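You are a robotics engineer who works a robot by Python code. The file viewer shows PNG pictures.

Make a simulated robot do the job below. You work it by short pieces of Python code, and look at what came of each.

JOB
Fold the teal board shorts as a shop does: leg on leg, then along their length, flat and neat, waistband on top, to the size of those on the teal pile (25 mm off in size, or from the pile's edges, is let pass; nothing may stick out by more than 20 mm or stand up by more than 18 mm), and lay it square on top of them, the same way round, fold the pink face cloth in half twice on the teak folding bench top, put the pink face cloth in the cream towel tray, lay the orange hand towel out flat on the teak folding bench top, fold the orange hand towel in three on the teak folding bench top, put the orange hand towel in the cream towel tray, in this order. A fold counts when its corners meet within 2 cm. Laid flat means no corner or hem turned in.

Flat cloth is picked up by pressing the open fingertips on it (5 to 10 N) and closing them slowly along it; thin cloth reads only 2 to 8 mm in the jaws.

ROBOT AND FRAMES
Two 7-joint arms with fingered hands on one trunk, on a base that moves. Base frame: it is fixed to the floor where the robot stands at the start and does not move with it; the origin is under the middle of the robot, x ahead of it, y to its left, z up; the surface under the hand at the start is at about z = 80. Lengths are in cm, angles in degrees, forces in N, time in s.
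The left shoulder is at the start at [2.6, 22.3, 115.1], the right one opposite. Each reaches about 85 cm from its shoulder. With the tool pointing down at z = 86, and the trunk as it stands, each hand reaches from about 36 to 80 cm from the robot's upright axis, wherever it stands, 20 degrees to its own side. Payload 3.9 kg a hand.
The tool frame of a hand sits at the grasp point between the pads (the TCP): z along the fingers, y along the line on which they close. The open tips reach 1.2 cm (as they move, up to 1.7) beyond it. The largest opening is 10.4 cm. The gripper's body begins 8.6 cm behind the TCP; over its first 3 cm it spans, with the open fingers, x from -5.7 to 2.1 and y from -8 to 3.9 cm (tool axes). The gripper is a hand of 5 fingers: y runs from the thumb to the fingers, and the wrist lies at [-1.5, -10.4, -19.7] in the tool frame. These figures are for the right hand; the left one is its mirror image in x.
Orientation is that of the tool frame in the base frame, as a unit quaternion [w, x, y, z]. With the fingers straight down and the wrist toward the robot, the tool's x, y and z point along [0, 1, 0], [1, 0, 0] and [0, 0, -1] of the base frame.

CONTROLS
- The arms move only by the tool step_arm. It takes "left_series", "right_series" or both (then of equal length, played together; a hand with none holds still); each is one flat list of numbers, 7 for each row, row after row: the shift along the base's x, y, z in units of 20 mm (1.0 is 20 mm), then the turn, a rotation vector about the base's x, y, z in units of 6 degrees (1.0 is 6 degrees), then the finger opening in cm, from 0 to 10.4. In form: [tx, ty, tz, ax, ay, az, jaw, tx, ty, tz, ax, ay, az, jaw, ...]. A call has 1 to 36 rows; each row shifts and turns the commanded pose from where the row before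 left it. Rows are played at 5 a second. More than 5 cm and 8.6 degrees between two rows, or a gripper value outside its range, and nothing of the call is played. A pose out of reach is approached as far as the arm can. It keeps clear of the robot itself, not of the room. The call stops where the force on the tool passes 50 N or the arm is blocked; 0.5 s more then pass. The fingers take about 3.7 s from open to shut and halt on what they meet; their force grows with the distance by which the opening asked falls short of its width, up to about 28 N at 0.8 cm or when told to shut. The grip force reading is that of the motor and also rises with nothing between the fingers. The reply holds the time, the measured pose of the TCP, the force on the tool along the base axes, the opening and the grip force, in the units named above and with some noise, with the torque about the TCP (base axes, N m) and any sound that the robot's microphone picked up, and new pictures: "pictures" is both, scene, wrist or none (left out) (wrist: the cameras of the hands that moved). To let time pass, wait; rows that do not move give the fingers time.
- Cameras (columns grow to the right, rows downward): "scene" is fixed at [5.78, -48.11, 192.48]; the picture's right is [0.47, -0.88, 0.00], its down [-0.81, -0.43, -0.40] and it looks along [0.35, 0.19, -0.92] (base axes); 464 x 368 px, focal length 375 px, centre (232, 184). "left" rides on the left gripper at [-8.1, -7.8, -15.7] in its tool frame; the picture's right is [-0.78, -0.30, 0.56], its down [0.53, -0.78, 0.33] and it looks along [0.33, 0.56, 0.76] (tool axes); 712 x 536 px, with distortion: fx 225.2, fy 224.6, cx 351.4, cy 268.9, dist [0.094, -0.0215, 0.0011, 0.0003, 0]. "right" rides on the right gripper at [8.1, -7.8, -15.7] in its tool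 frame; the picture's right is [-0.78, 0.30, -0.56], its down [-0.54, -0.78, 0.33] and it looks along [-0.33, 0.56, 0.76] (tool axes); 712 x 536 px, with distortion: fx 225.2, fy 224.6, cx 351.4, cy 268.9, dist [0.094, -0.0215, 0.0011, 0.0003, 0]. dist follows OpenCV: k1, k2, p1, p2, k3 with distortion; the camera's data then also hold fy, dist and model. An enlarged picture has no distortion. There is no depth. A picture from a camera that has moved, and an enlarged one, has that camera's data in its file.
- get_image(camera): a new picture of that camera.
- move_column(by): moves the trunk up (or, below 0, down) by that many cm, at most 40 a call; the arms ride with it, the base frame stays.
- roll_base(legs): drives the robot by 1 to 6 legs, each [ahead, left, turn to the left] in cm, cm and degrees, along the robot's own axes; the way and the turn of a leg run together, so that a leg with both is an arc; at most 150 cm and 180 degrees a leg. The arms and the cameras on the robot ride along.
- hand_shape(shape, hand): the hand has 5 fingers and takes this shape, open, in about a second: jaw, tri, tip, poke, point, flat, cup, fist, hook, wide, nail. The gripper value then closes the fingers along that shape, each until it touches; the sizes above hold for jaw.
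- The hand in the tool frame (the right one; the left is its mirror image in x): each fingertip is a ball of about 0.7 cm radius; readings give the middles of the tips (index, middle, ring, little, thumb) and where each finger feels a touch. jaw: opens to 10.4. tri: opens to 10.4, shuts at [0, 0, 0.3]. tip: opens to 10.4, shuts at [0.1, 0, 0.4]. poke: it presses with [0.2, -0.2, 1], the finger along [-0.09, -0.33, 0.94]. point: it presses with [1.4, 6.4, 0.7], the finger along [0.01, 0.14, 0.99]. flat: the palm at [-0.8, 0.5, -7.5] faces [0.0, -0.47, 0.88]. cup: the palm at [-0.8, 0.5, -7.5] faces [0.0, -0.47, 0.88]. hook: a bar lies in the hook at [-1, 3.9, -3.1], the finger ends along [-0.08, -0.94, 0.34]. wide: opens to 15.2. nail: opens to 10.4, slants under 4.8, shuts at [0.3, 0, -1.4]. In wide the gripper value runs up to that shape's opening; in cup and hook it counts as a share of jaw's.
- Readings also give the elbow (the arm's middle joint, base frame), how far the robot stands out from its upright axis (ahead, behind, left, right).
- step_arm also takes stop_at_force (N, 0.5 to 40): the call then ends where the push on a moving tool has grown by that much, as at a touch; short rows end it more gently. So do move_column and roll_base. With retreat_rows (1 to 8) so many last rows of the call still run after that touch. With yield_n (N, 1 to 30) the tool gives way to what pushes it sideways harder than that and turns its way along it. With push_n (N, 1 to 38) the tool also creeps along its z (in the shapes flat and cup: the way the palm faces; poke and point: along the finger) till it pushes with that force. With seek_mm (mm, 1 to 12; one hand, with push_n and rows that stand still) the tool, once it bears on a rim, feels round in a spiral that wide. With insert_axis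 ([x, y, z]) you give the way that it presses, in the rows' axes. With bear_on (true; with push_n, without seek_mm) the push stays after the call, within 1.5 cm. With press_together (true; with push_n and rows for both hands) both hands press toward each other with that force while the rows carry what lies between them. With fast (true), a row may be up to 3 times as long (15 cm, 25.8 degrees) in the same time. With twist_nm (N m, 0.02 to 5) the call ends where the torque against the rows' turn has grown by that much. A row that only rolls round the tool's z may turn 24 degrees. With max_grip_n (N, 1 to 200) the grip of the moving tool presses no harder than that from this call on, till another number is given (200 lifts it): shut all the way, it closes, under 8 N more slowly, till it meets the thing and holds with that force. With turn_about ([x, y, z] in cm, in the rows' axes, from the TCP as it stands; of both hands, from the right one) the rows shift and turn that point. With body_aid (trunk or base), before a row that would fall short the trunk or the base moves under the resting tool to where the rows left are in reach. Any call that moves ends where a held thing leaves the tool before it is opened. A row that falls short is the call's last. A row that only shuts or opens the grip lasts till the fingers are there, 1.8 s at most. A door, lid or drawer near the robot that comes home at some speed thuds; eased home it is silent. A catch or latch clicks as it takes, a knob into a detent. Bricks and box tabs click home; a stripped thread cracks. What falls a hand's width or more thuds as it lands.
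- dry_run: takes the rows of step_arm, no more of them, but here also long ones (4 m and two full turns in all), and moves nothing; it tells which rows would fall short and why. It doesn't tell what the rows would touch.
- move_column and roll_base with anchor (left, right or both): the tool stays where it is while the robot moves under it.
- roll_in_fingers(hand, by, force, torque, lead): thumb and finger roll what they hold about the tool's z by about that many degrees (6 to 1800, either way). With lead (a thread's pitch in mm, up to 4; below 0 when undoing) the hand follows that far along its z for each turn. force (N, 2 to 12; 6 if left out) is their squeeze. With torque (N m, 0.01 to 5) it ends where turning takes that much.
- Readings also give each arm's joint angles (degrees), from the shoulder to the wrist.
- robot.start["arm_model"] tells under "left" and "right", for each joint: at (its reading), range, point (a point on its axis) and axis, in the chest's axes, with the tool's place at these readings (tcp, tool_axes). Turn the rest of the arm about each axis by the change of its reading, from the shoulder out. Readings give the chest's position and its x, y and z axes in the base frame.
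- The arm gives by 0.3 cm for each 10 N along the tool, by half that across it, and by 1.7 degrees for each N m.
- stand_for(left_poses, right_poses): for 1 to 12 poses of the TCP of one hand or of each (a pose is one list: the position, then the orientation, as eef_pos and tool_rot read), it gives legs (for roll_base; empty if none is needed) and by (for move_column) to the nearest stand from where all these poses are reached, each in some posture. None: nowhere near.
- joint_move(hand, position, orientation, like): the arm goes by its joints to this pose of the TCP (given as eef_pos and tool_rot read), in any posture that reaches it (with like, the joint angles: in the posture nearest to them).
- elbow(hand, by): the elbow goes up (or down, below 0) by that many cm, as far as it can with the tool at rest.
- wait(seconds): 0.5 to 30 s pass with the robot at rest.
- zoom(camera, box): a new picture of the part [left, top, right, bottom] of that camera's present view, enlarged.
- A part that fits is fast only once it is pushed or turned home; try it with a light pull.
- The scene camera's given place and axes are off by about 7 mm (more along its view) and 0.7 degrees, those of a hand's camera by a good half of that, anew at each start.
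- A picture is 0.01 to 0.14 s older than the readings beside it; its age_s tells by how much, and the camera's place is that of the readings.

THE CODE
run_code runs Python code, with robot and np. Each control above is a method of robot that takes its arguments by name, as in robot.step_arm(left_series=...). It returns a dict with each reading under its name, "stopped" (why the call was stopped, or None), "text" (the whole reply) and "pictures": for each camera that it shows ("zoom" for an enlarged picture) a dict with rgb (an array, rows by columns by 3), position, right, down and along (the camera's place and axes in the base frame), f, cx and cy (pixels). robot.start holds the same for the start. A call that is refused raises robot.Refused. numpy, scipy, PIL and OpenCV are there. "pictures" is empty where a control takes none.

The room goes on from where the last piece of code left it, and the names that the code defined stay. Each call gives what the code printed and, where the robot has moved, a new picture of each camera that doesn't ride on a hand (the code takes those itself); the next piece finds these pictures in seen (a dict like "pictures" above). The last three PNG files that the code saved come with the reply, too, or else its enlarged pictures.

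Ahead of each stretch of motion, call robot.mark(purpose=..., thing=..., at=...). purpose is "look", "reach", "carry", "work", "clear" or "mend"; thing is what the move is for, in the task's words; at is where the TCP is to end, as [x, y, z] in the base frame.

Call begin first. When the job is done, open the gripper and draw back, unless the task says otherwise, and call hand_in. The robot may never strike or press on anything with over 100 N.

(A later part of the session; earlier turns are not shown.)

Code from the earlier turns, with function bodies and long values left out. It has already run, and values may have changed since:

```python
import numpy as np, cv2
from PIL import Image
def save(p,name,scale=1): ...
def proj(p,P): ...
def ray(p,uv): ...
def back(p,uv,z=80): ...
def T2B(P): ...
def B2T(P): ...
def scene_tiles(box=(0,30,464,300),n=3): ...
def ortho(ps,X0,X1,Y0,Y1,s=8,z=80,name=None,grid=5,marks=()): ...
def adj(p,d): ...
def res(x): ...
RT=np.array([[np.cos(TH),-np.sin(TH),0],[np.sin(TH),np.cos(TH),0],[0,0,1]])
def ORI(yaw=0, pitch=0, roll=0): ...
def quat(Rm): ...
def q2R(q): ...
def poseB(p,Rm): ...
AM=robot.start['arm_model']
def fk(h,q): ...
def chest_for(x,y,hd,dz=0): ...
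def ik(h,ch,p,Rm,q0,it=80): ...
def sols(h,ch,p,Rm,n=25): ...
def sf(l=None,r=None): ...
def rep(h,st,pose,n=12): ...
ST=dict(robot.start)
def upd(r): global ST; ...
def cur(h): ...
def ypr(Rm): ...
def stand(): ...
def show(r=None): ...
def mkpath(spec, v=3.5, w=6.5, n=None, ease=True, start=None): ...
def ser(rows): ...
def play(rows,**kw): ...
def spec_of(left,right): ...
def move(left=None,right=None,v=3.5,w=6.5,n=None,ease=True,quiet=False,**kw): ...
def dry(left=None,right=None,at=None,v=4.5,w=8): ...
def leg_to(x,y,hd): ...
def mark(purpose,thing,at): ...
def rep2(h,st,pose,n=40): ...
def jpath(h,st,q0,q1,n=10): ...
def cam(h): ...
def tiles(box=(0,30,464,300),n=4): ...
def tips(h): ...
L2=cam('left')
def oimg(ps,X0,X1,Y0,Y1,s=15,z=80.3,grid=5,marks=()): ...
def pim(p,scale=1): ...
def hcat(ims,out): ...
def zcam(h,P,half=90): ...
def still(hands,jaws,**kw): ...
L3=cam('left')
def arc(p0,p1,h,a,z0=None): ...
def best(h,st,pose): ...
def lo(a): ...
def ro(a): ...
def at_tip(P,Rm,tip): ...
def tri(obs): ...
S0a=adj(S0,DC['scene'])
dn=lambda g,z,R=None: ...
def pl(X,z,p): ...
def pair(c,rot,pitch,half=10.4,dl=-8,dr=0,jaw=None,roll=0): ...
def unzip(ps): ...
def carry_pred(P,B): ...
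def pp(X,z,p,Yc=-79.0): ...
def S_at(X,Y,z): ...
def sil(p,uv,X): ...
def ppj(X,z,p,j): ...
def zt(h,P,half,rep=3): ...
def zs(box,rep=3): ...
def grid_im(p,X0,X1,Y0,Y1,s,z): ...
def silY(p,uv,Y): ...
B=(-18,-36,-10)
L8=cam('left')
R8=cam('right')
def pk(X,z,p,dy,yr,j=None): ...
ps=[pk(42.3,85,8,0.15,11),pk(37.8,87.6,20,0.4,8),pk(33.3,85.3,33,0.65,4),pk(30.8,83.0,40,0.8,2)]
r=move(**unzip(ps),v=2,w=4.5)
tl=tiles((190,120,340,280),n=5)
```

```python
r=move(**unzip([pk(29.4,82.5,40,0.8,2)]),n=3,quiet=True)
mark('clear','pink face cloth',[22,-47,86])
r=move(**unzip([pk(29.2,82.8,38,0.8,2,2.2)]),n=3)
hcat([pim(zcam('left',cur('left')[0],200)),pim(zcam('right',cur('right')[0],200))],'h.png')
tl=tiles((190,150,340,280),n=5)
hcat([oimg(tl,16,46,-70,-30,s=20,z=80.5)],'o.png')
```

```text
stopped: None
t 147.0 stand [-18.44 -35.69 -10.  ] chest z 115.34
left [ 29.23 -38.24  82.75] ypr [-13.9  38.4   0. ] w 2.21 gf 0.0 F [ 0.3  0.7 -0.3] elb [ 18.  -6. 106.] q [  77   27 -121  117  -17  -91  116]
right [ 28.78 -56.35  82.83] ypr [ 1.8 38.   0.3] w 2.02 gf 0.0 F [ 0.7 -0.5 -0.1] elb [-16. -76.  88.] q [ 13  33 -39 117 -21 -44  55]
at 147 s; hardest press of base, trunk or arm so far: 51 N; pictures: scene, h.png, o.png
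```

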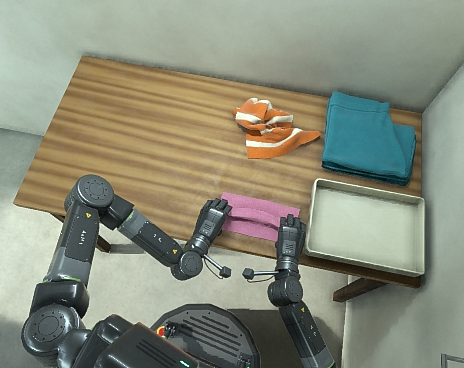

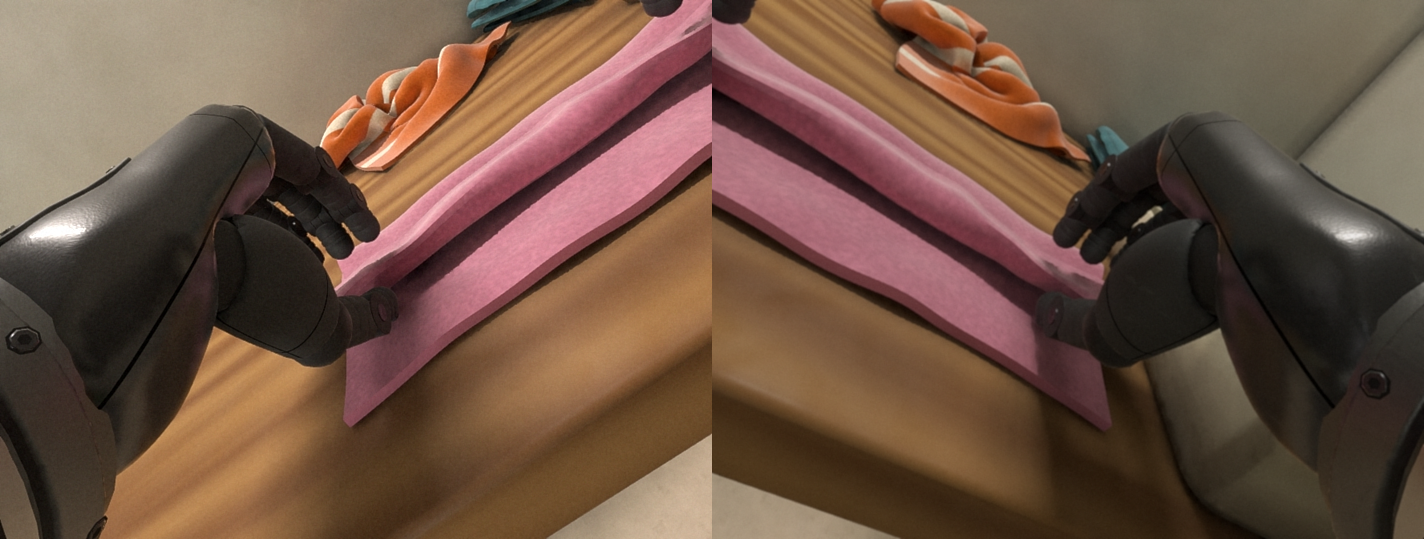

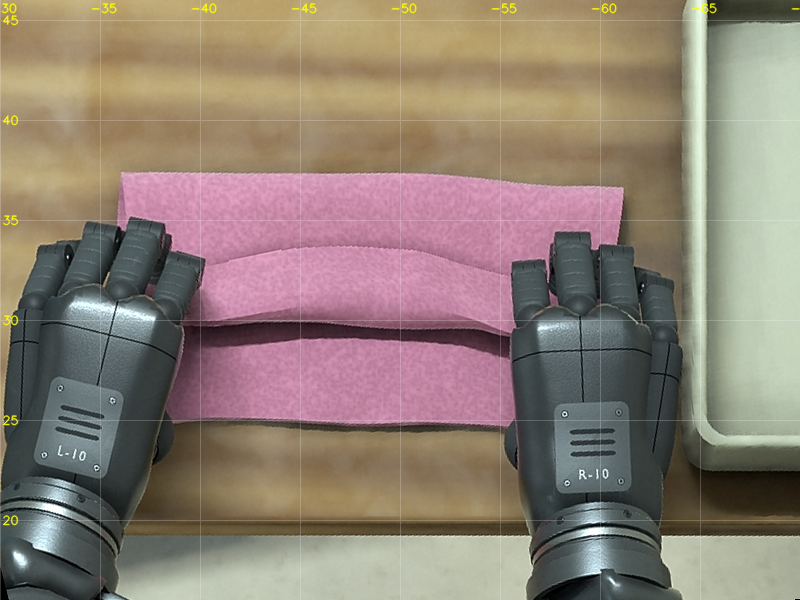

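```python
th=[0,-1.85,0.3]
Rl=ORI(-18,24);Rr=ORI(15,24)
lw=[at_tip([28,-38.5,84.3],ORI(-15,33),th),at_tip([35,-40.5,84.3],Rl,th),at_tip([35,-41,81.7],Rl,th)]
rw=[at_tip([27.5,-56,84.3],ORI(5,33),th),at_tip([34.3,-55.5,84.3],Rr,th),at_tip([34.2,-55.5,81.7],Rr,th)]
lw2=[at_tip([24.5,-40.7,81.65],Rl,th),at_tip([22.5,-40.5,84.5],Rl,th)]
rw2=[at_tip([23.8,-55.3,81.65],Rr,th),at_tip([22,-55.3,84.5],Rr,th)]
dry(left=lw+lw2,right=rw+rw2)
mark('work','pink face cloth',lw2[0][0])
r=move(left=lw,right=rw,v=2.2,quiet=True)
r=move(left=lw2,right=rw2,v=1.5)
hcat([pim(cam('left')),pim(cam('right'))],'h.png')
tl=tiles((190,150,340,280),n=5)
hcat([oimg(tl,16,46,-70,-30,s=20,z=80.7)],'o.png')
```

```text
rows 7 every row is in reach
stopped: None
t 151.9 stand [-18.44 -35.69 -10.  ] chest z 115.33
left [ 24.   -40.99  85.55] ypr [-17.9  24.1   0.3] w 2.24 gf 0.0 F [ 0.1  0.2 -0.2] elb [ 20.  -8. 109.] q [  84   24 -115  126    5  -91  110]
right [ 23.53 -54.95  85.53] ypr [14.8 24.1 -0. ] w 2.11 gf 0.1 F [ 0.5 -0.2  0.1] elb [-14. -82.  94.] q [ 25  46 -46 129  11 -54  43]
at 153 s; hardest press of base, trunk or arm so far: 51 N; pictures: scene, h.png, o.png
```

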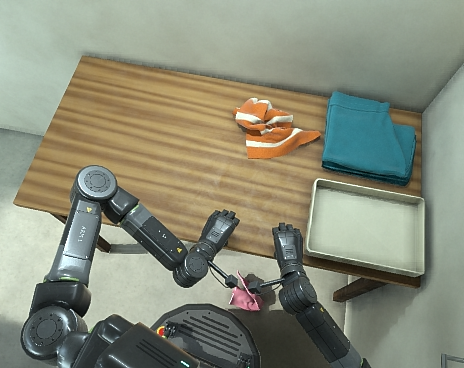

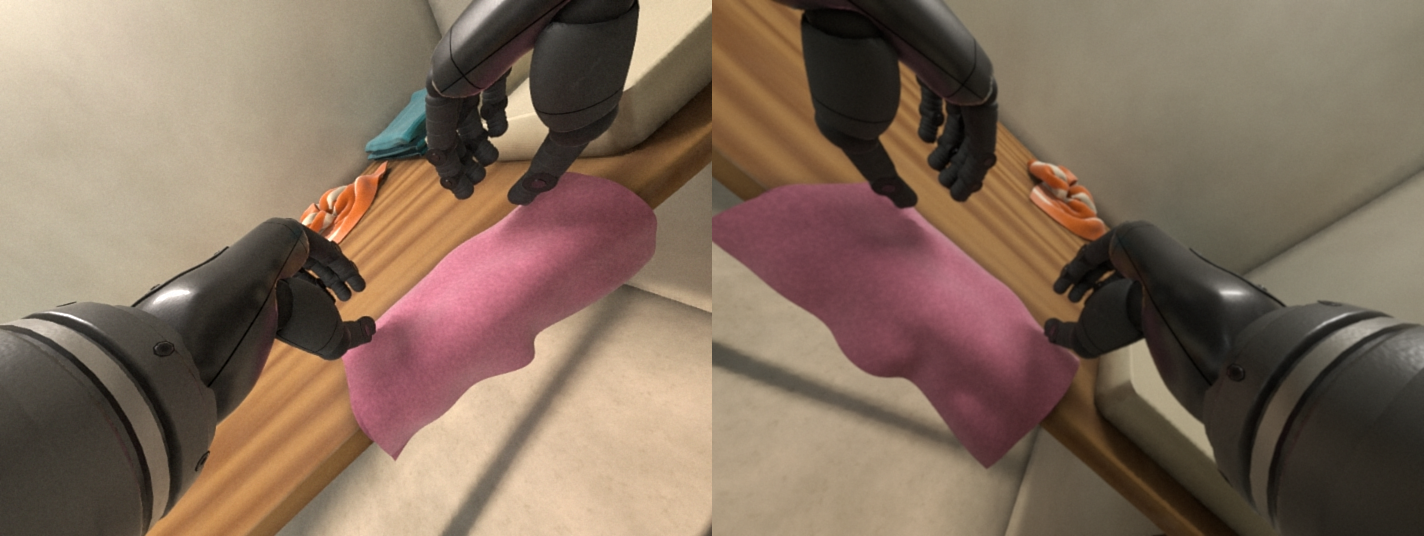

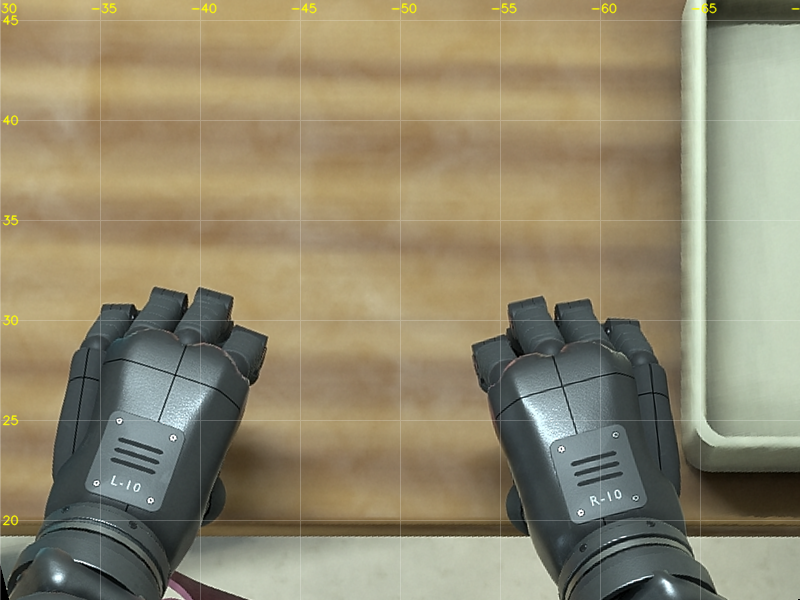

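```python
L9=cam('left');R9=cam('right'); s_=zs([215,260,285,316],1)
hcat([pim(L9),pim(R9)],'h.png'); save(s_,'z.png',2)
print(B2T(back(S0a,[[245,298],[231,303],[258,308],[243,275]],2)))
for z in(1,3,5,8,12):
    for p in(0,-20,-35):
        print(z,p,sf(None,[([20,-50,z],ORI(0,p))]).replace('\n',' '))
```

```text
[[ 16.05 -50.3    2.  ]
 [ 12.37 -44.08   2.  ]
 [ 12.76 -57.34   2.  ]
 [ 26.73 -47.21   2.  ]]
1 0 legs: None by: None
1 -20 legs: None by: None
1 -35 legs: None by: None
3 0 legs: None by: None
3 -20 legs: None by: None
3 -35 legs: None by: None
5 0 legs: None by: None
5 -20 legs: None by: None
5 -35 legs: None by: None
8 0 legs: None by: None
8 -20 legs: None by: None
8 -35 legs: None by: None
12 0 legs: None by: None
12 -20 legs: [[7.5, 7.5, 0.0], [0.0, 0.0, 15.0]] by: -20.0
12 -35 legs: [[15.0, 15.0, 0.0], [0.0, 0.0, 30.0]] by: -20.0
at 156 s; hardest press of base, trunk or arm so far: 51 N; pictures: scene, h.png, z.png
```

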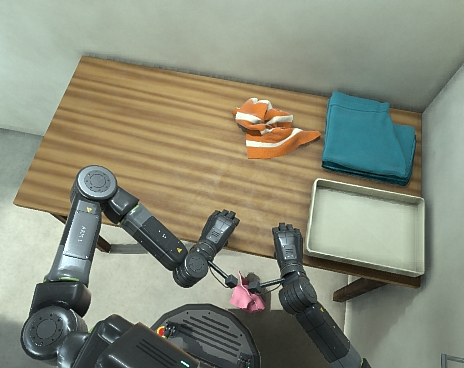

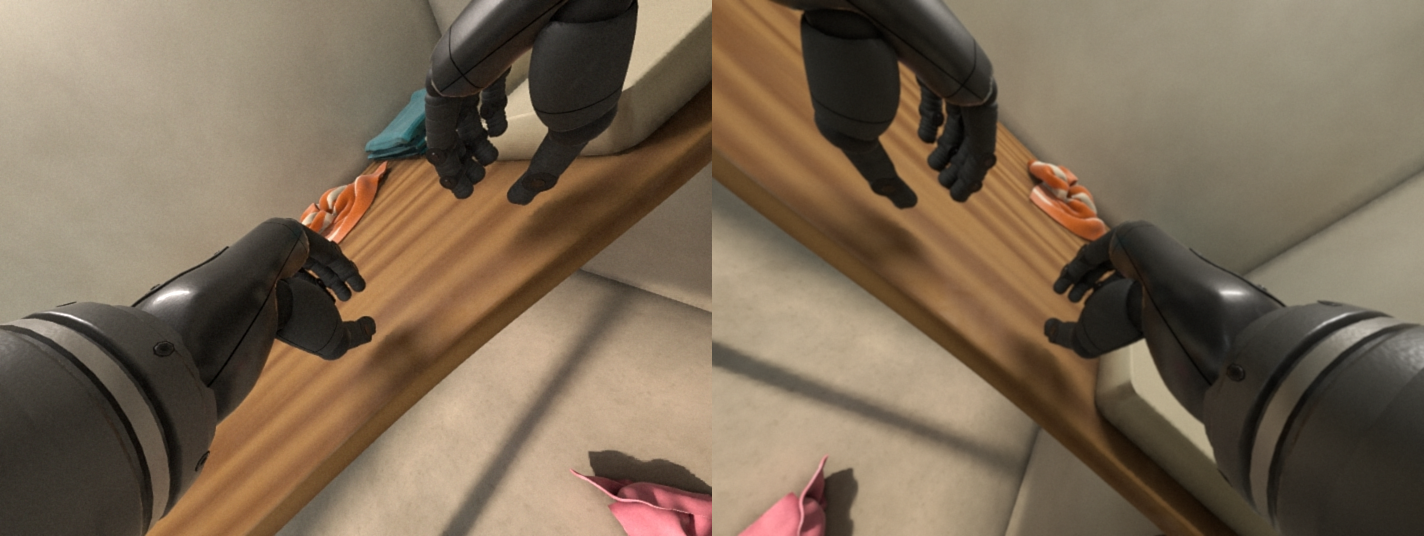

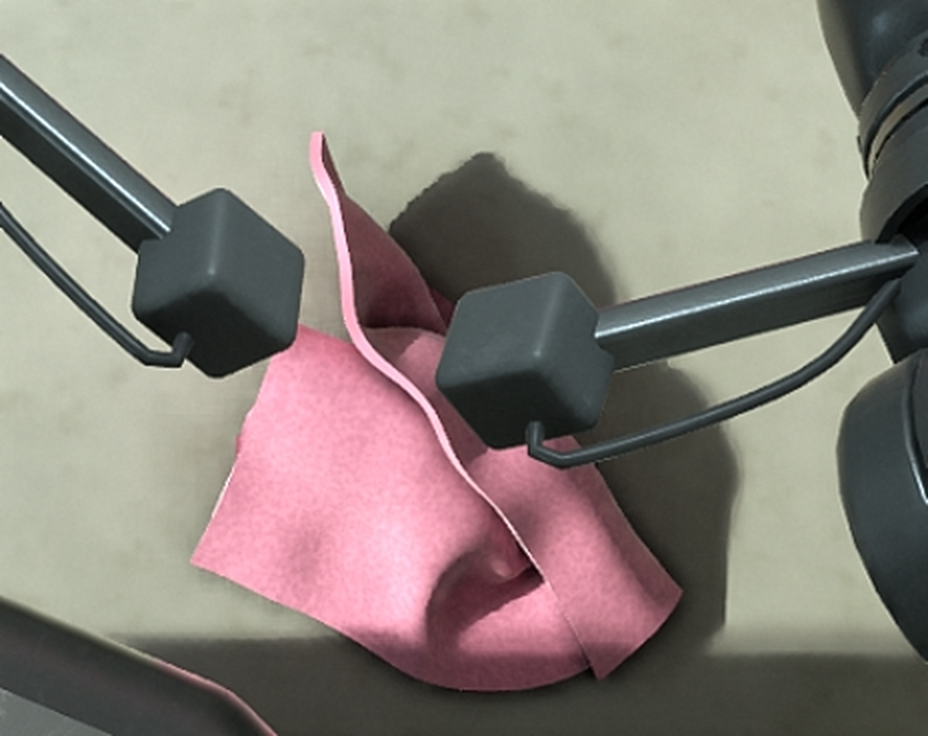

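```python
al=zcam('left',[17,-50,4],110); ar=zcam('right',[17,-50,4],110)
hcat([pim(al),pim(ar)],'h.png')
print('tip',tri([(s_,(317/2,133/2)),(L9,(571,469)),(R9,(114,457))]))
for z in(3,5,7,9):
  for yw in(0,40,-40,90):
    for p in(-15,-28,-40):
        t=sf(None,[([20,-50,z],ORI(yw,p))]).replace('\n',' ')
        if 'None' not in t: print(z,yw,p,t)
```

```text
tip (array([ 28.84, -44.86,   0.87]), [2.6, 1.0, 1.2])
at 156 s; hardest press of base, trunk or arm so far: 51 N; pictures: scene, h.png
```

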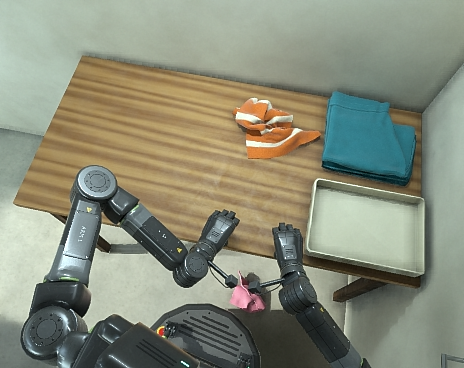

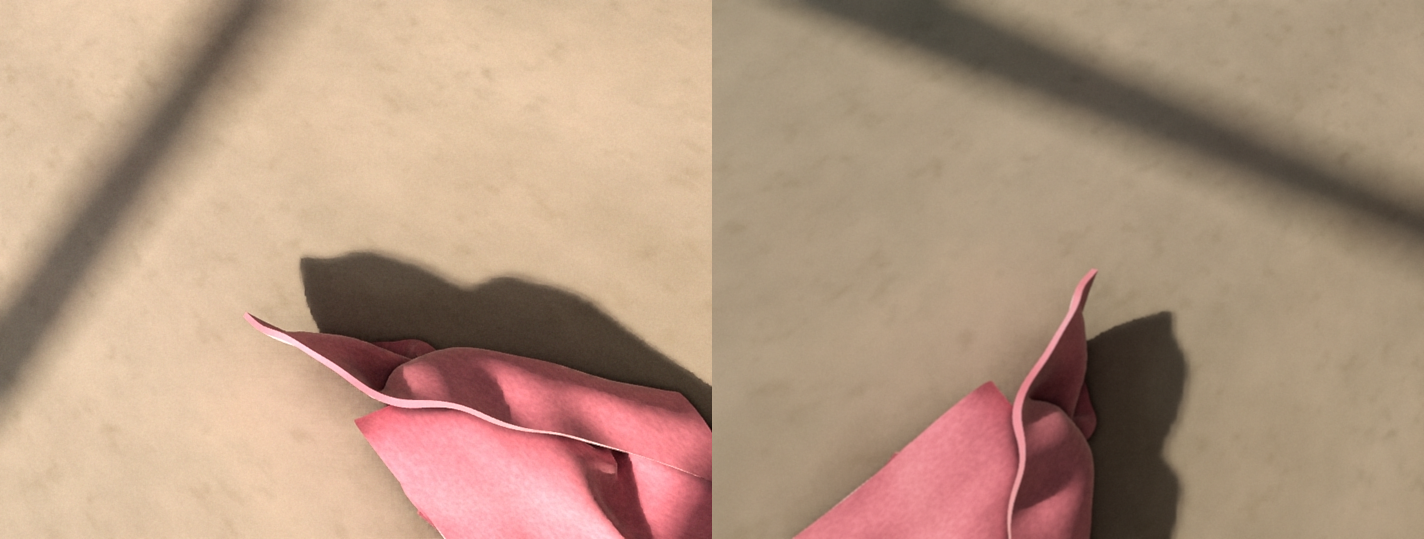

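```python
def drawc(p,c,specs,scale=2):
    im=np.asarray(pim(p,scale)).copy()
    for r_,z,col in specs:
        t=np.linspace(0,2*np.pi,90); P=np.c_[c[0]+r_*np.cos(t),c[1]+r_*np.sin(t),np.full(90,z)]
        uv=proj(p,T2B(P))*scale
        for u in uv:
            if abs(u).max()<5000: cv2.circle(im,(int(u[0]),int(u[1])),1,col,-1)
    return Image.fromarray(im)
sp=[(27,2,(255,0,0)),(27,12,(0,255,0)),(25,20,(0,128,255))]
hcat([drawc(L2,(3.6,-2.86),sp).crop((800,0,1424,800)),drawc(zs([130,270,300,368],1),stand(),sp,2)],'m.png')
print(ST['chest position'],ST['chest axes'],ST['robot x, y, heading'],ST['stands out'])
hcat([pim(L3,1.5)],'h.png')
```

```text
[-9.44, -39.66, 115.33] [[0.9938, 0.0952, -0.0568], [-0.0953, 0.9954, 0.0007], [0.0566, 0.0047, 0.9984]] [-8.23, -39.32, 5.5] [49.0, 38.0, 41.0, 53.0]
at 156 s; hardest press of base, trunk or arm so far: 51 N; pictures: m.png, h.png
```

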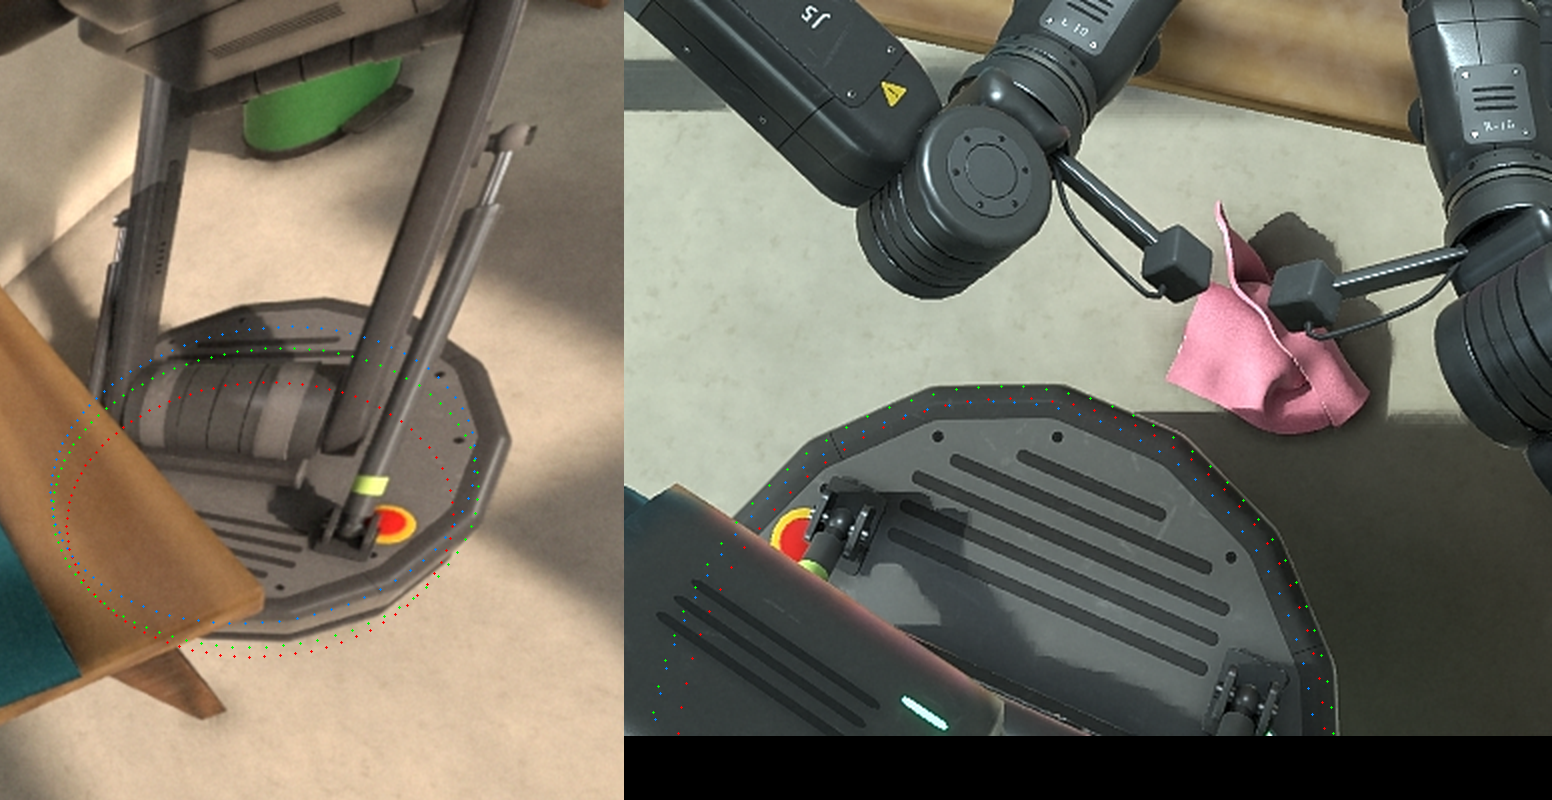

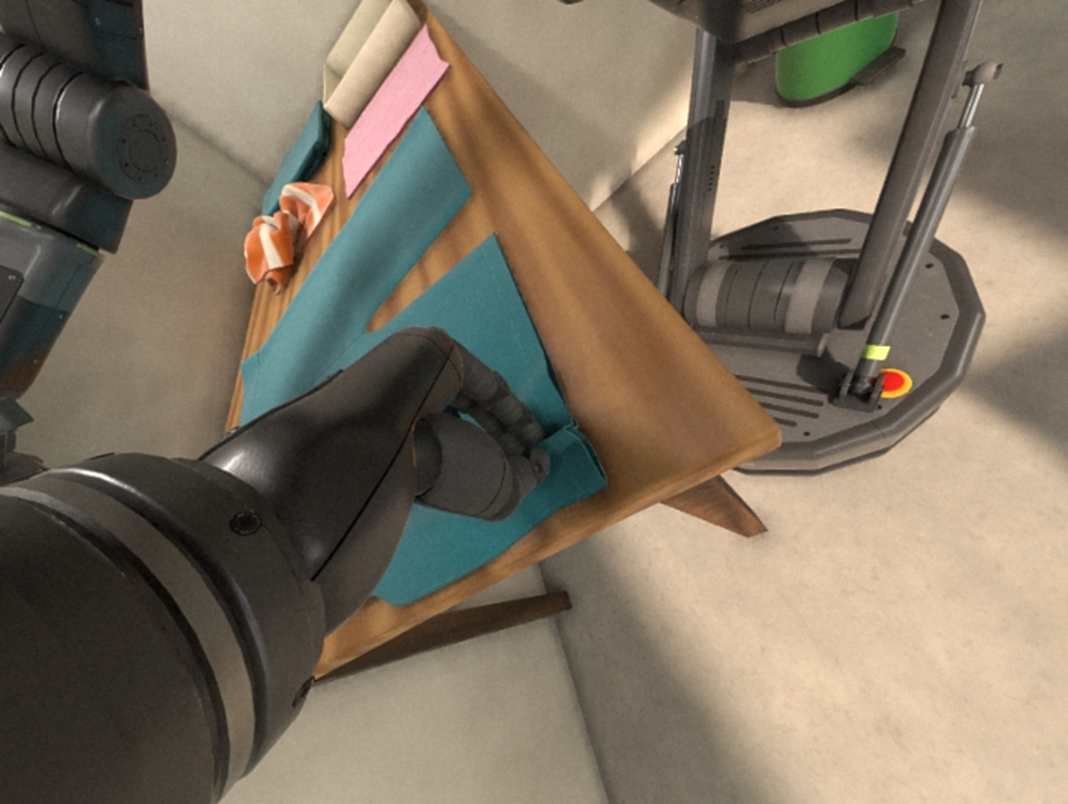

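```python
def legs_via(*sts):
    c=stand(); out=[]
    for x,y,hd in sts:
        a=np.radians(c[2]); d=np.array([x-c[0],y-c[1]]); d=np.array([[np.cos(a),np.sin(a)],[-np.sin(a),np.cos(a)]])@d
        t=np.radians(hd-c[2])
        if abs(t)>1e-4:
            V=np.array([[np.sin(t),-(1-np.cos(t))],[1-np.cos(t),np.sin(t)]])/t; d=np.linalg.solve(V,d)
        out.append([float(d[0]),float(d[1]),float(hd-c[2])]); c=np.array([x,y,hd])
    return out
mark('mend','pink face cloth',[17,-50,4])
r=upd(robot.roll_base(legs=legs_via((-28,-33,-15),(-30,-28,-80)))); show(r); print(ST['stands out'])
L9=cam('left');R9=cam('right')
hcat([pim(L9),pim(R9)],'h.png'); s_=zs([215,260,285,316],1); save(s_,'z.png',2)
```

```text
stopped: None
t 160.3 stand [-29.9  -28.21 -79.9 ] chest z 115.33
left [-20.03 -69.76  85.51] ypr [-87.7  24.1   0.4] w 2.24 gf 0.1 F [-0.1 -0.2 -0.3] elb [  9. -54. 109.] q [  84   24 -115  126    5  -91  110]
right [-33.29 -74.18  85.53] ypr [-55.   24.1  -0. ] w 2.08 gf 0.1 F [ 0.2 -0.1  0.2] elb [-72. -49.  94.] q [ 25  46 -46 129  11 -54  43]
[49.0, 38.0, 41.0, 53.0]
at 160 s; hardest press of base, trunk or arm so far: 51 N; pictures: scene, h.png, z.png
```

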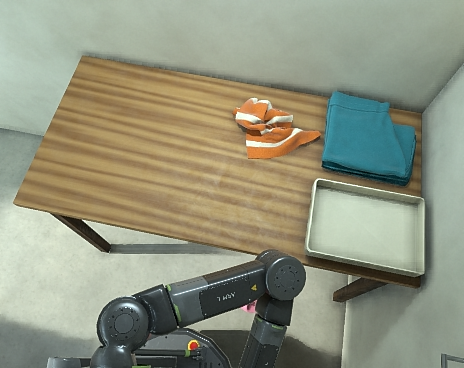

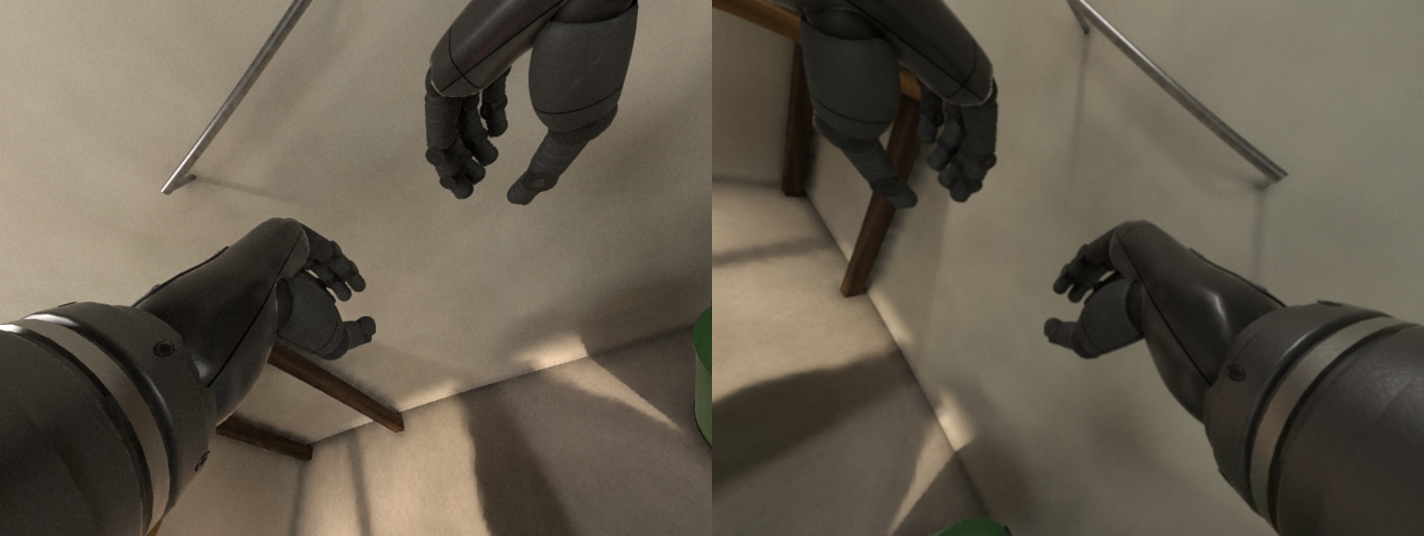

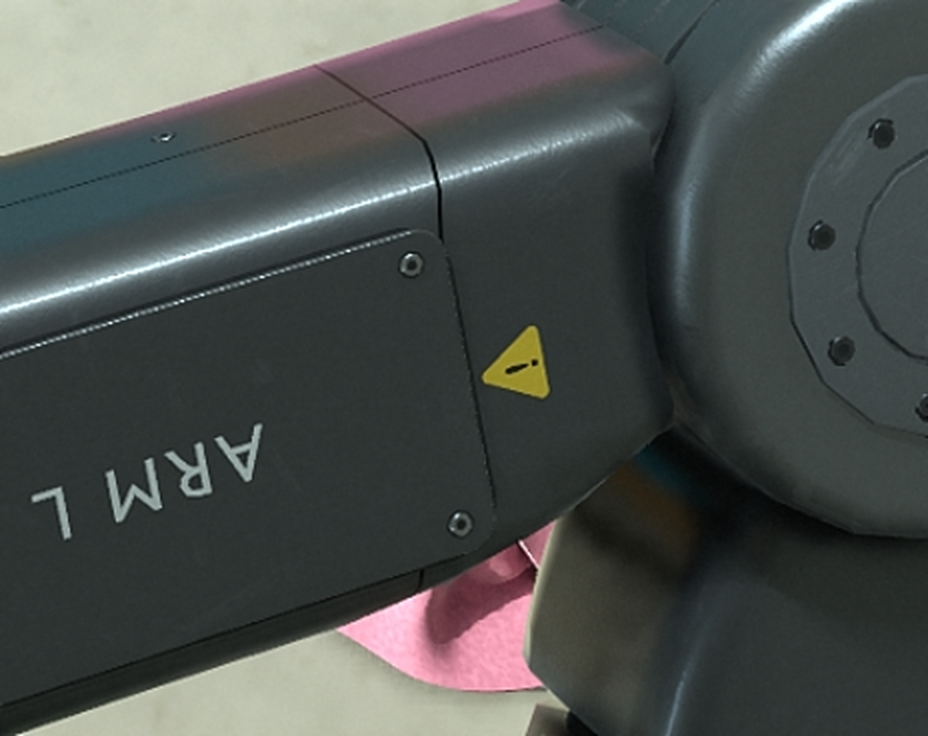

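```python
print('rail end',tri([(L9,(166,190)),(S0a,(442,356))]))
print('rail other',silY(R9,(574,175),-92), 'bin',[B2T(back(R9,[[265,518]],z))[0] for z in(30,45,60)],[B2T(back(L9,[[696,335]],z))[0] for z in(30,45,60)])
c=stand(); ch=chest_for(*c)
tp_=([1.5,-45,44],ORI(-62,-15))
s=sols('left',ch,*tp_,n=60)
for m,q,e in s[:14]: print(round(m),q.round(),e.round())
```

```text
rail end (array([  0.19, -92.37, 104.92]), [2.2, 1.9])
rail other [-36.07 -92.   105.37] bin [array([-53.16, -84.92,  30.  ]), array([-48.97, -78.97,  45.  ]), array([-44.78, -73.03,  60.  ])] [array([-53.41, -84.4 ,  30.  ]), array([-47.85, -78.16,  45.  ]), array([-42.3 , -71.92,  60.  ])]
65 [  8.  42. -72.  78.  -8. -40. 100.] [ 13. -26.  90.]
64 [  4.  41. -65.  78.  -8. -40.  95.] [ 13. -25.  89.]
58 [ -7.  35. -44.  78.  -7. -38.  76.] [  9. -21.  87.]
57 [ -8.  34. -41.  78.  -7. -38.  74.] [  9. -20.  87.]
50 [-14.  27. -28.  78.  -6. -37.  60.] [  5. -18.  86.]
38 [-18.  15. -10.  78.  -4. -36.  37.] [ -1. -16.  85.]
35 [-18.  12.  -5.  78.  -3. -36.  30.] [ -3. -16.  84.]
32 [-19.   9.  -2.  78.  -2. -36.  26.] [ -4. -16.  84.]
28 [  36.   40. -119.   78.   -7.  -44.  134.] [ 14. -37.  92.]
25 [-18.   2.   8.  78.  -0. -35.  12.] [ -8. -17.  84.]
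22 [-18.  -1.  11.  78.   1. -36.   7.] [ -9. -18.  84.]
19 [-17.  -4.  15.  78.   1. -36.   2.] [-11. -18.  84.]
13 [-15. -10.  24.  78.   3. -36. -10.] [-13. -20.  84.]
11 [-14. -12.  28.  78.   4. -36. -15.] [-15. -21.  84.]
at 160 s; hardest press of base, trunk or arm so far: 51 N; pictures: none, as the robot has not moved
```

```python
lw=[([-11,-62,66],ORI(-75,5),5),([-1,-45,37],ORI(-62,-22),6)]
dry(left=lw)
r=move(left=lw,v=4)
print(ST['stands out'])
```

```text
rows 13 every row is in reach
stopped: None
t 164.0 stand [-29.9 -28.2 -79.8] chest z 115.28
left [ -0.96 -44.92  37.09] ypr [-62.1 -22.1  -0.3] w 5.79 gf 0.2 F [-0.  -0.1  0.1] elb [  7. -39.  88.] q [  33   26 -124   53    4  -27  133]
right [-33.23 -74.09  85.6 ] ypr [-54.9  24.1  -0.2] w 2.08 gf 0.0 F [-0.  -0.4  0.1] elb [-72. -49.  94.] q [ 25  46 -46 129  11 -54  43]
[49.0, 38.0, 43.0, 53.0]
at 164 s; hardest press of base, trunk or arm so far: 51 N; pictures: scene
```

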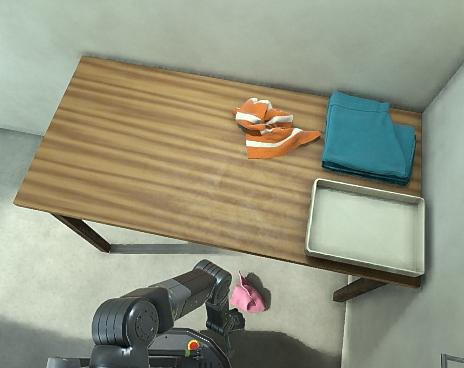

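```python
print(ST['trunk travel left (down, up)'])
r=upd(robot.move_column(by=-27)); show(r); print(ST['stands out'],ST['trunk travel left (down, up)'])
def chest_now(): return B2T(ST['chest position']), RT.T@np.array(ST['chest axes']).T
c,C=chest_now(); print(c,C,'shoulder',c+C@np.array(AM['left']['point'][1]))
L10=cam('left'); hcat([pim(L10,1.5)],'h.png'); s_=zs([215,260,285,316],1); save(s_,'z.png',2)
```

```text
[-26.8, 12.3]
stopped: None
t 167.9 stand [-29.9 -28.2 -79.8] chest z 84.57
left [ -0.91 -44.99  10.27] ypr [-62.2 -21.9  -0.1] w 5.79 gf 0.0 F [0.1 0.1 0.1] elb [ 11. -27.  56.] q [  8  35 -45  82 -14 -37  83]
right [-33.45 -72.85  48.45] ypr [-56.6  12.4   5.4] w 2.08 gf 0.1 F [ 0.1 -0.9  0.3] elb [-70. -49.  57.] q [ 22  41 -32 143   9 -63  34]
[49.0, 47.0, 48.0, 51.0] [0.0, 39.1]
[-27.74 -39.92  84.57] [[ 0.15  0.98  0.09]
 [-0.85  0.18 -0.5 ]
 [-0.51 -0.    0.86]] shoulder [ -4.98 -39.25  82.59]
at 168 s; hardest press of base, trunk or arm so far: 51 N; pictures: scene, h.png, z.png
```

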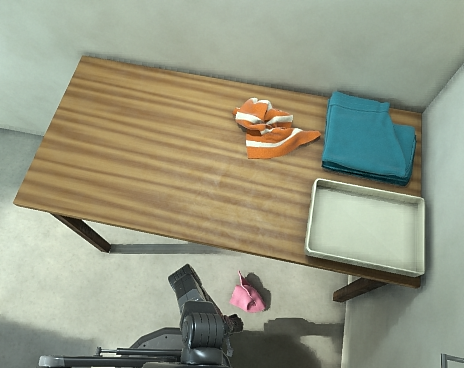

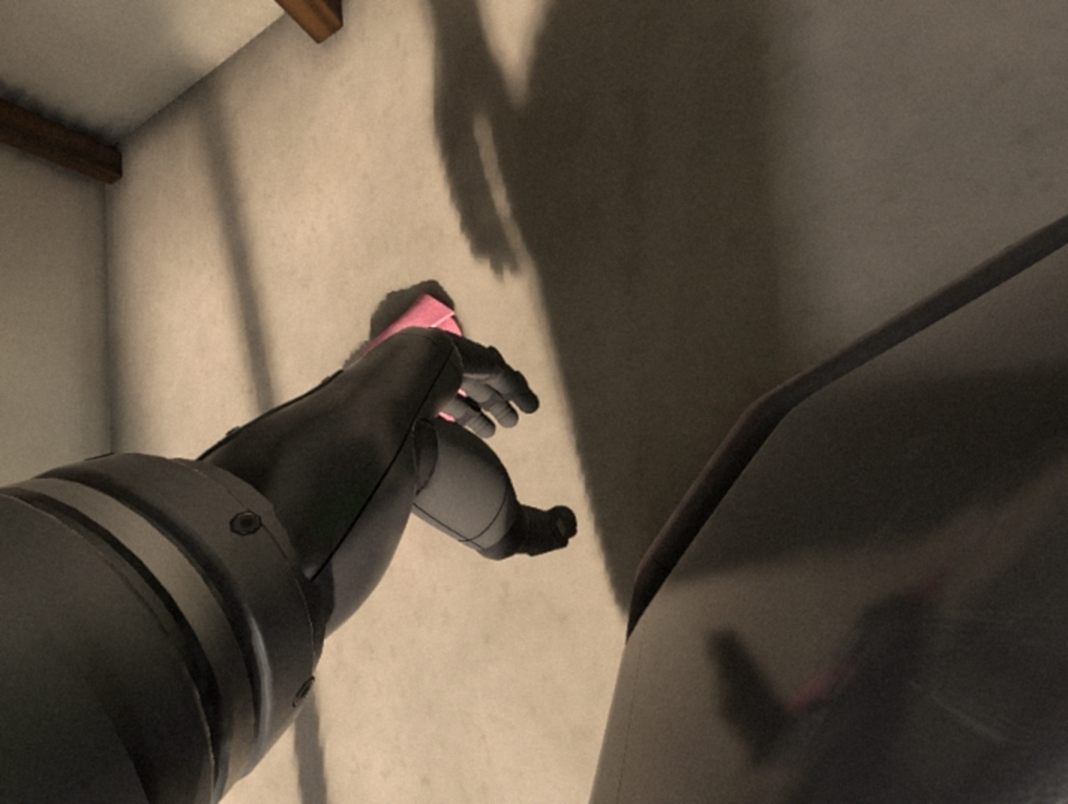

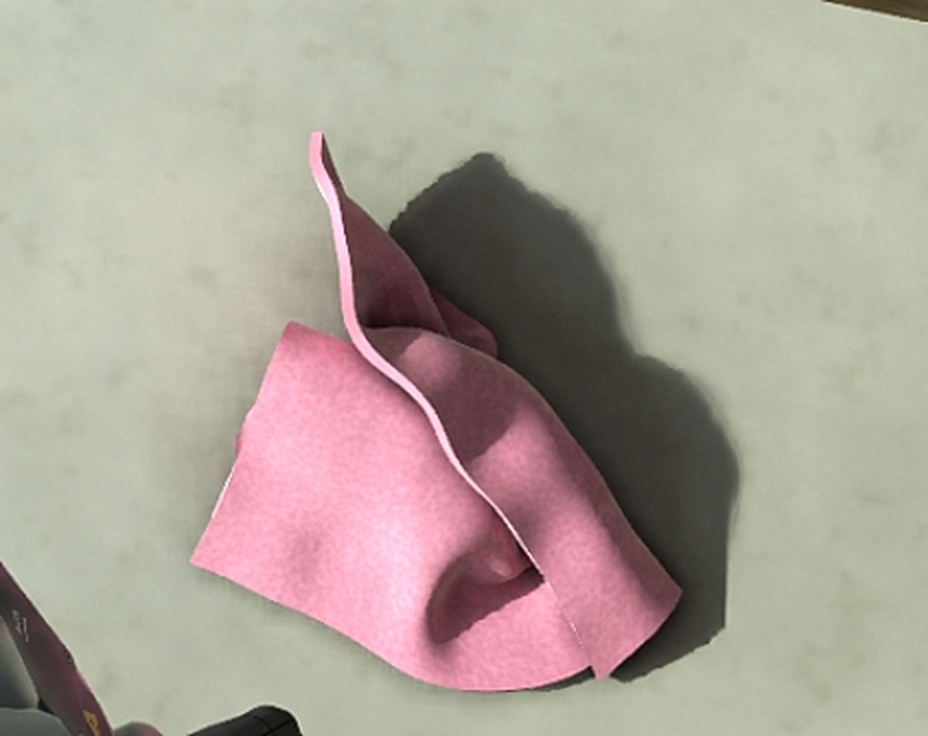

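```python
A1=tri([(s_,(683/2,595/2)),(L10,(428/1.5,294/1.5))]); A2=tri([(s_,(600/2,680/2)),(L10,(453/1.5,313/1.5))]); print(A1,A2)
sh1=B2T(back(s_,[[725/2,628/2]],0))[0]; sh2=B2T(back(s_,[[487/2,153/2]],0))[0]; print(sh1,sh2)
for z in(3,5,7,9): 
    P=B2T(back(s_,[[317/2,133/2]],z))[0]; print(z,P,(sh2-P)[:2]/z)
print('sun from corner',(sh1-A1[0])[:2]/A1[0][2])
print('finger shadow',B2T(back(L10,[[512/1.5,272/1.5],[497/1.5,274/1.5]],0)),tips('left'))
hcat([oimg(s_,5,35,-63,-38,s=25,z=5)],'o.png')
```

```text
(array([ 15.18, -61.6 ,  -1.43]), [2.1, 1.0]) (array([ 11.58, -58.89,  -0.76]), [0.3, 0.1])
[ 14.25 -63.1    0.  ] [ 29.65 -51.23   0.  ]
3 [ 28.5 -44.7   3. ] [ 0.38 -2.18]
5 [ 28.12 -44.74   5.  ] [ 0.31 -1.3 ]
7 [ 27.75 -44.77   7.  ] [ 0.27 -0.92]
9 [ 27.37 -44.81   9.  ] [ 0.25 -0.71]
sun from corner [0.65 1.04]
finger shadow [[  4.32 -61.1    0.  ]
 [  5.87 -61.28   0.  ]] [[  0.07 -48.12   8.55]
 [  1.53 -47.3    8.53]
 [  3.14 -46.75   8.95]
 [  4.74 -46.66   9.9 ]
 [ -2.56 -41.83  11.36]]
at 168 s; hardest press of base, trunk or arm so far: 51 N; pictures: o.png
```

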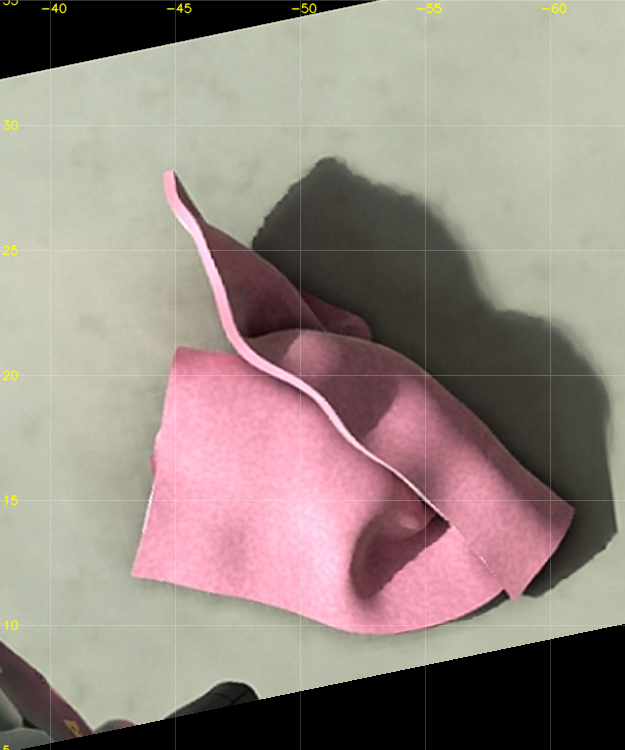

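```python
r=upd(robot.roll_base(legs=[leg_to(-21,-27,-79.8)])); show(r)
Rg=ORI(-69,-18,12)
lw=[([17,-43.5,11],ORI(-65,-20,6),6),([25.5,-45.5,9.5],Rg,6)]
dry(left=lw+[([25.5,-46.5,2.7],Rg)])
r=move(left=lw,v=2.8)
L11=cam('left'); hcat([pim(L11,1.5)],'h.png')
hcat([oimg(L11,5,35,-63,-38,s=22,z=4,marks=tips('left')),oimg(zs([215,260,285,316],1),5,35,-63,-38,s=22,z=4)],'o.png')
```

```text
stopped: None
t 169.4 stand [-20.67 -26.94 -79.8 ] chest z 84.55
left [  8.01 -43.73  10.21] ypr [-62.2 -22.   -0.2] w 5.79 gf 0.1 F [ 0.1  0.2 -0.2] elb [ 19. -26.  56.] q [  9  35 -45  82 -14 -37  83]
right [-24.49 -71.61  48.32] ypr [-56.6  12.3   5.3] w 2.08 gf 0.1 F [ 0.3 -0.4  0.1] elb [-61. -48.  57.] q [ 22  41 -32 143   9 -63  34]
rows 7 every row is in reach
stopped: None
t 172.0 stand [-20.66 -26.93 -79.8 ] chest z 84.6
left [ 25.48 -45.49   9.47] ypr [-69.  -17.8  12.1] w 5.79 gf 0.0 F [-0.1  0.1 -0.2] elb [ 24. -29.  59.] q [ 16  44 -46  68 -12 -28  74]
right [-24.47 -71.61  48.31] ypr [-56.6  12.3   5.3] w 2.08 gf 0.0 F [ 0.2 -0.3  0. ] elb [-61. -48.  57.] q [ 22  41 -32 143   9 -63  34]
at 172 s; hardest press of base, trunk or arm so far: 51 N; pictures: scene, h.png, o.png
```

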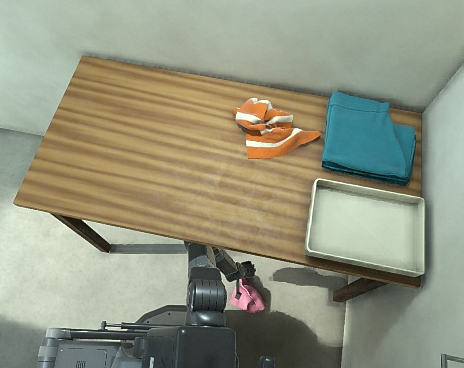

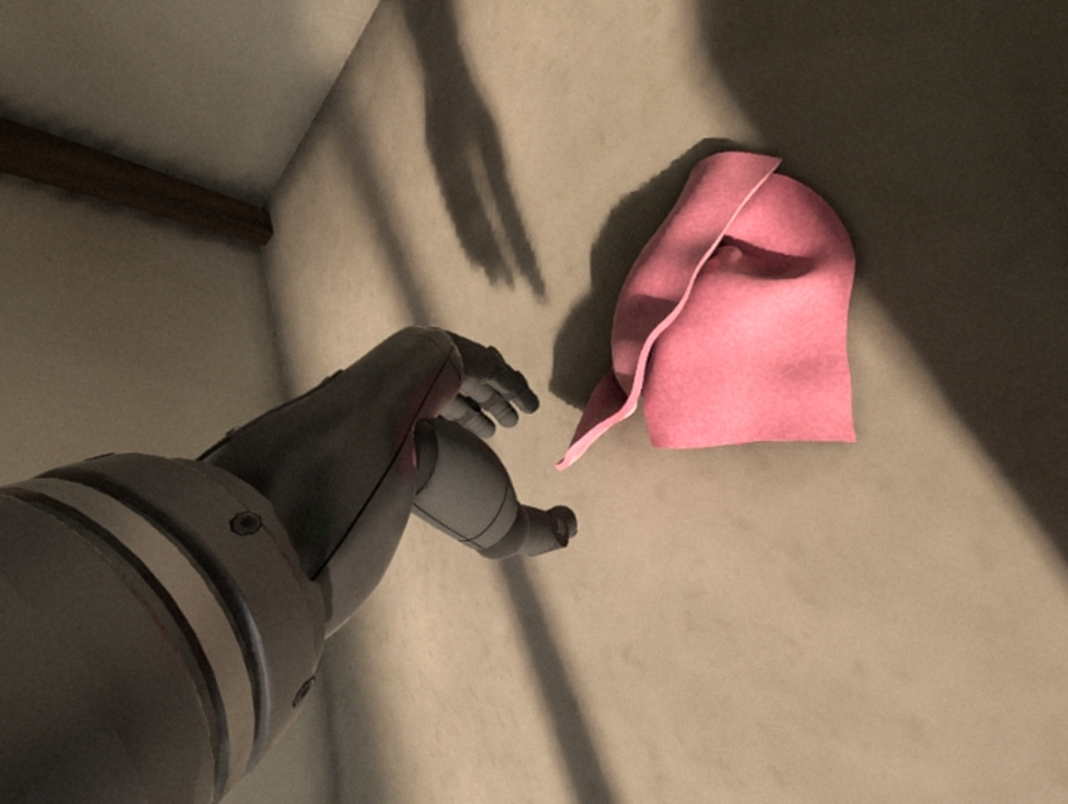

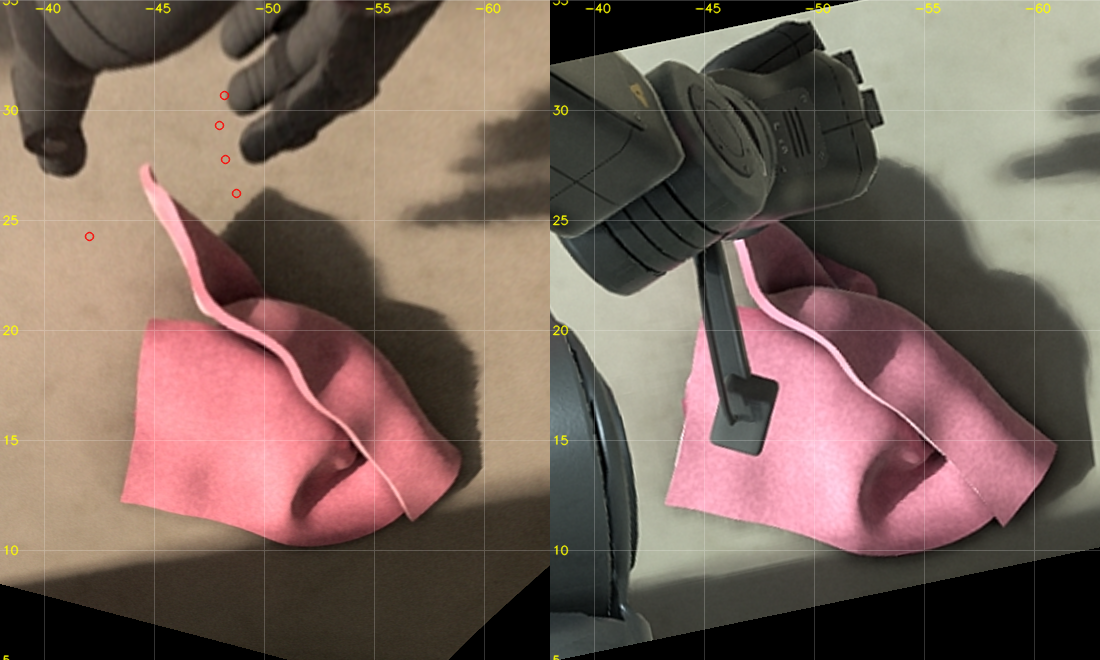

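```python
Rg=ORI(-64,-13,7)
lw=[([25.0,-46.2,6],Rg,5),([24.9,-46.6,2.6],Rg,5)]
dry(left=lw)
r=move(left=lw,v=1.8,stop_at_force=6)
r=still(['left'],[3,1.5,0,0],max_grip_n=16); show(r)
hcat([pim(zcam('left',cur('left')[0],200),1.5)],'h.png')
```

```text
rows 2 every row is in reach
stopped: None
t 175.2 stand [-20.66 -26.93 -79.8 ] chest z 84.6
left [ 24.93 -46.58   2.59] ypr [-64.  -13.2   7. ] w 4.99 gf 0.0 F [-0.2 -0.   0.1] elb [ 15. -32.  52.] q [ 21  24 -22  36 -41  -6  83]
right [-24.48 -71.6   48.3 ] ypr [-56.6  12.3   5.3] w 2.08 gf 0.0 F [ 0.  -0.3 -0.2] elb [-61. -48.  57.] q [ 22  41 -32 143   9 -63  34]
stopped: None
t 177.8 stand [-20.66 -26.93 -79.8 ] chest z 84.6
left [ 24.9  -46.6    2.61] ypr [-64.  -13.2   7. ] w 0.86 gf 15.7 F [-0.3 -0.   0.3] elb [ 15. -32.  52.] q [ 21  24 -22  36 -41  -6  83]
right [-24.48 -71.6   48.3 ] ypr [-56.6  12.3   5.3] w 2.08 gf 0.1 F [ 0.2 -0.1 -0.2] elb [-61. -48.  57.] q [ 22  41 -32 143   9 -63  34]
at 178 s; hardest press of base, trunk or arm so far: 51 N; pictures: scene, h.png
```

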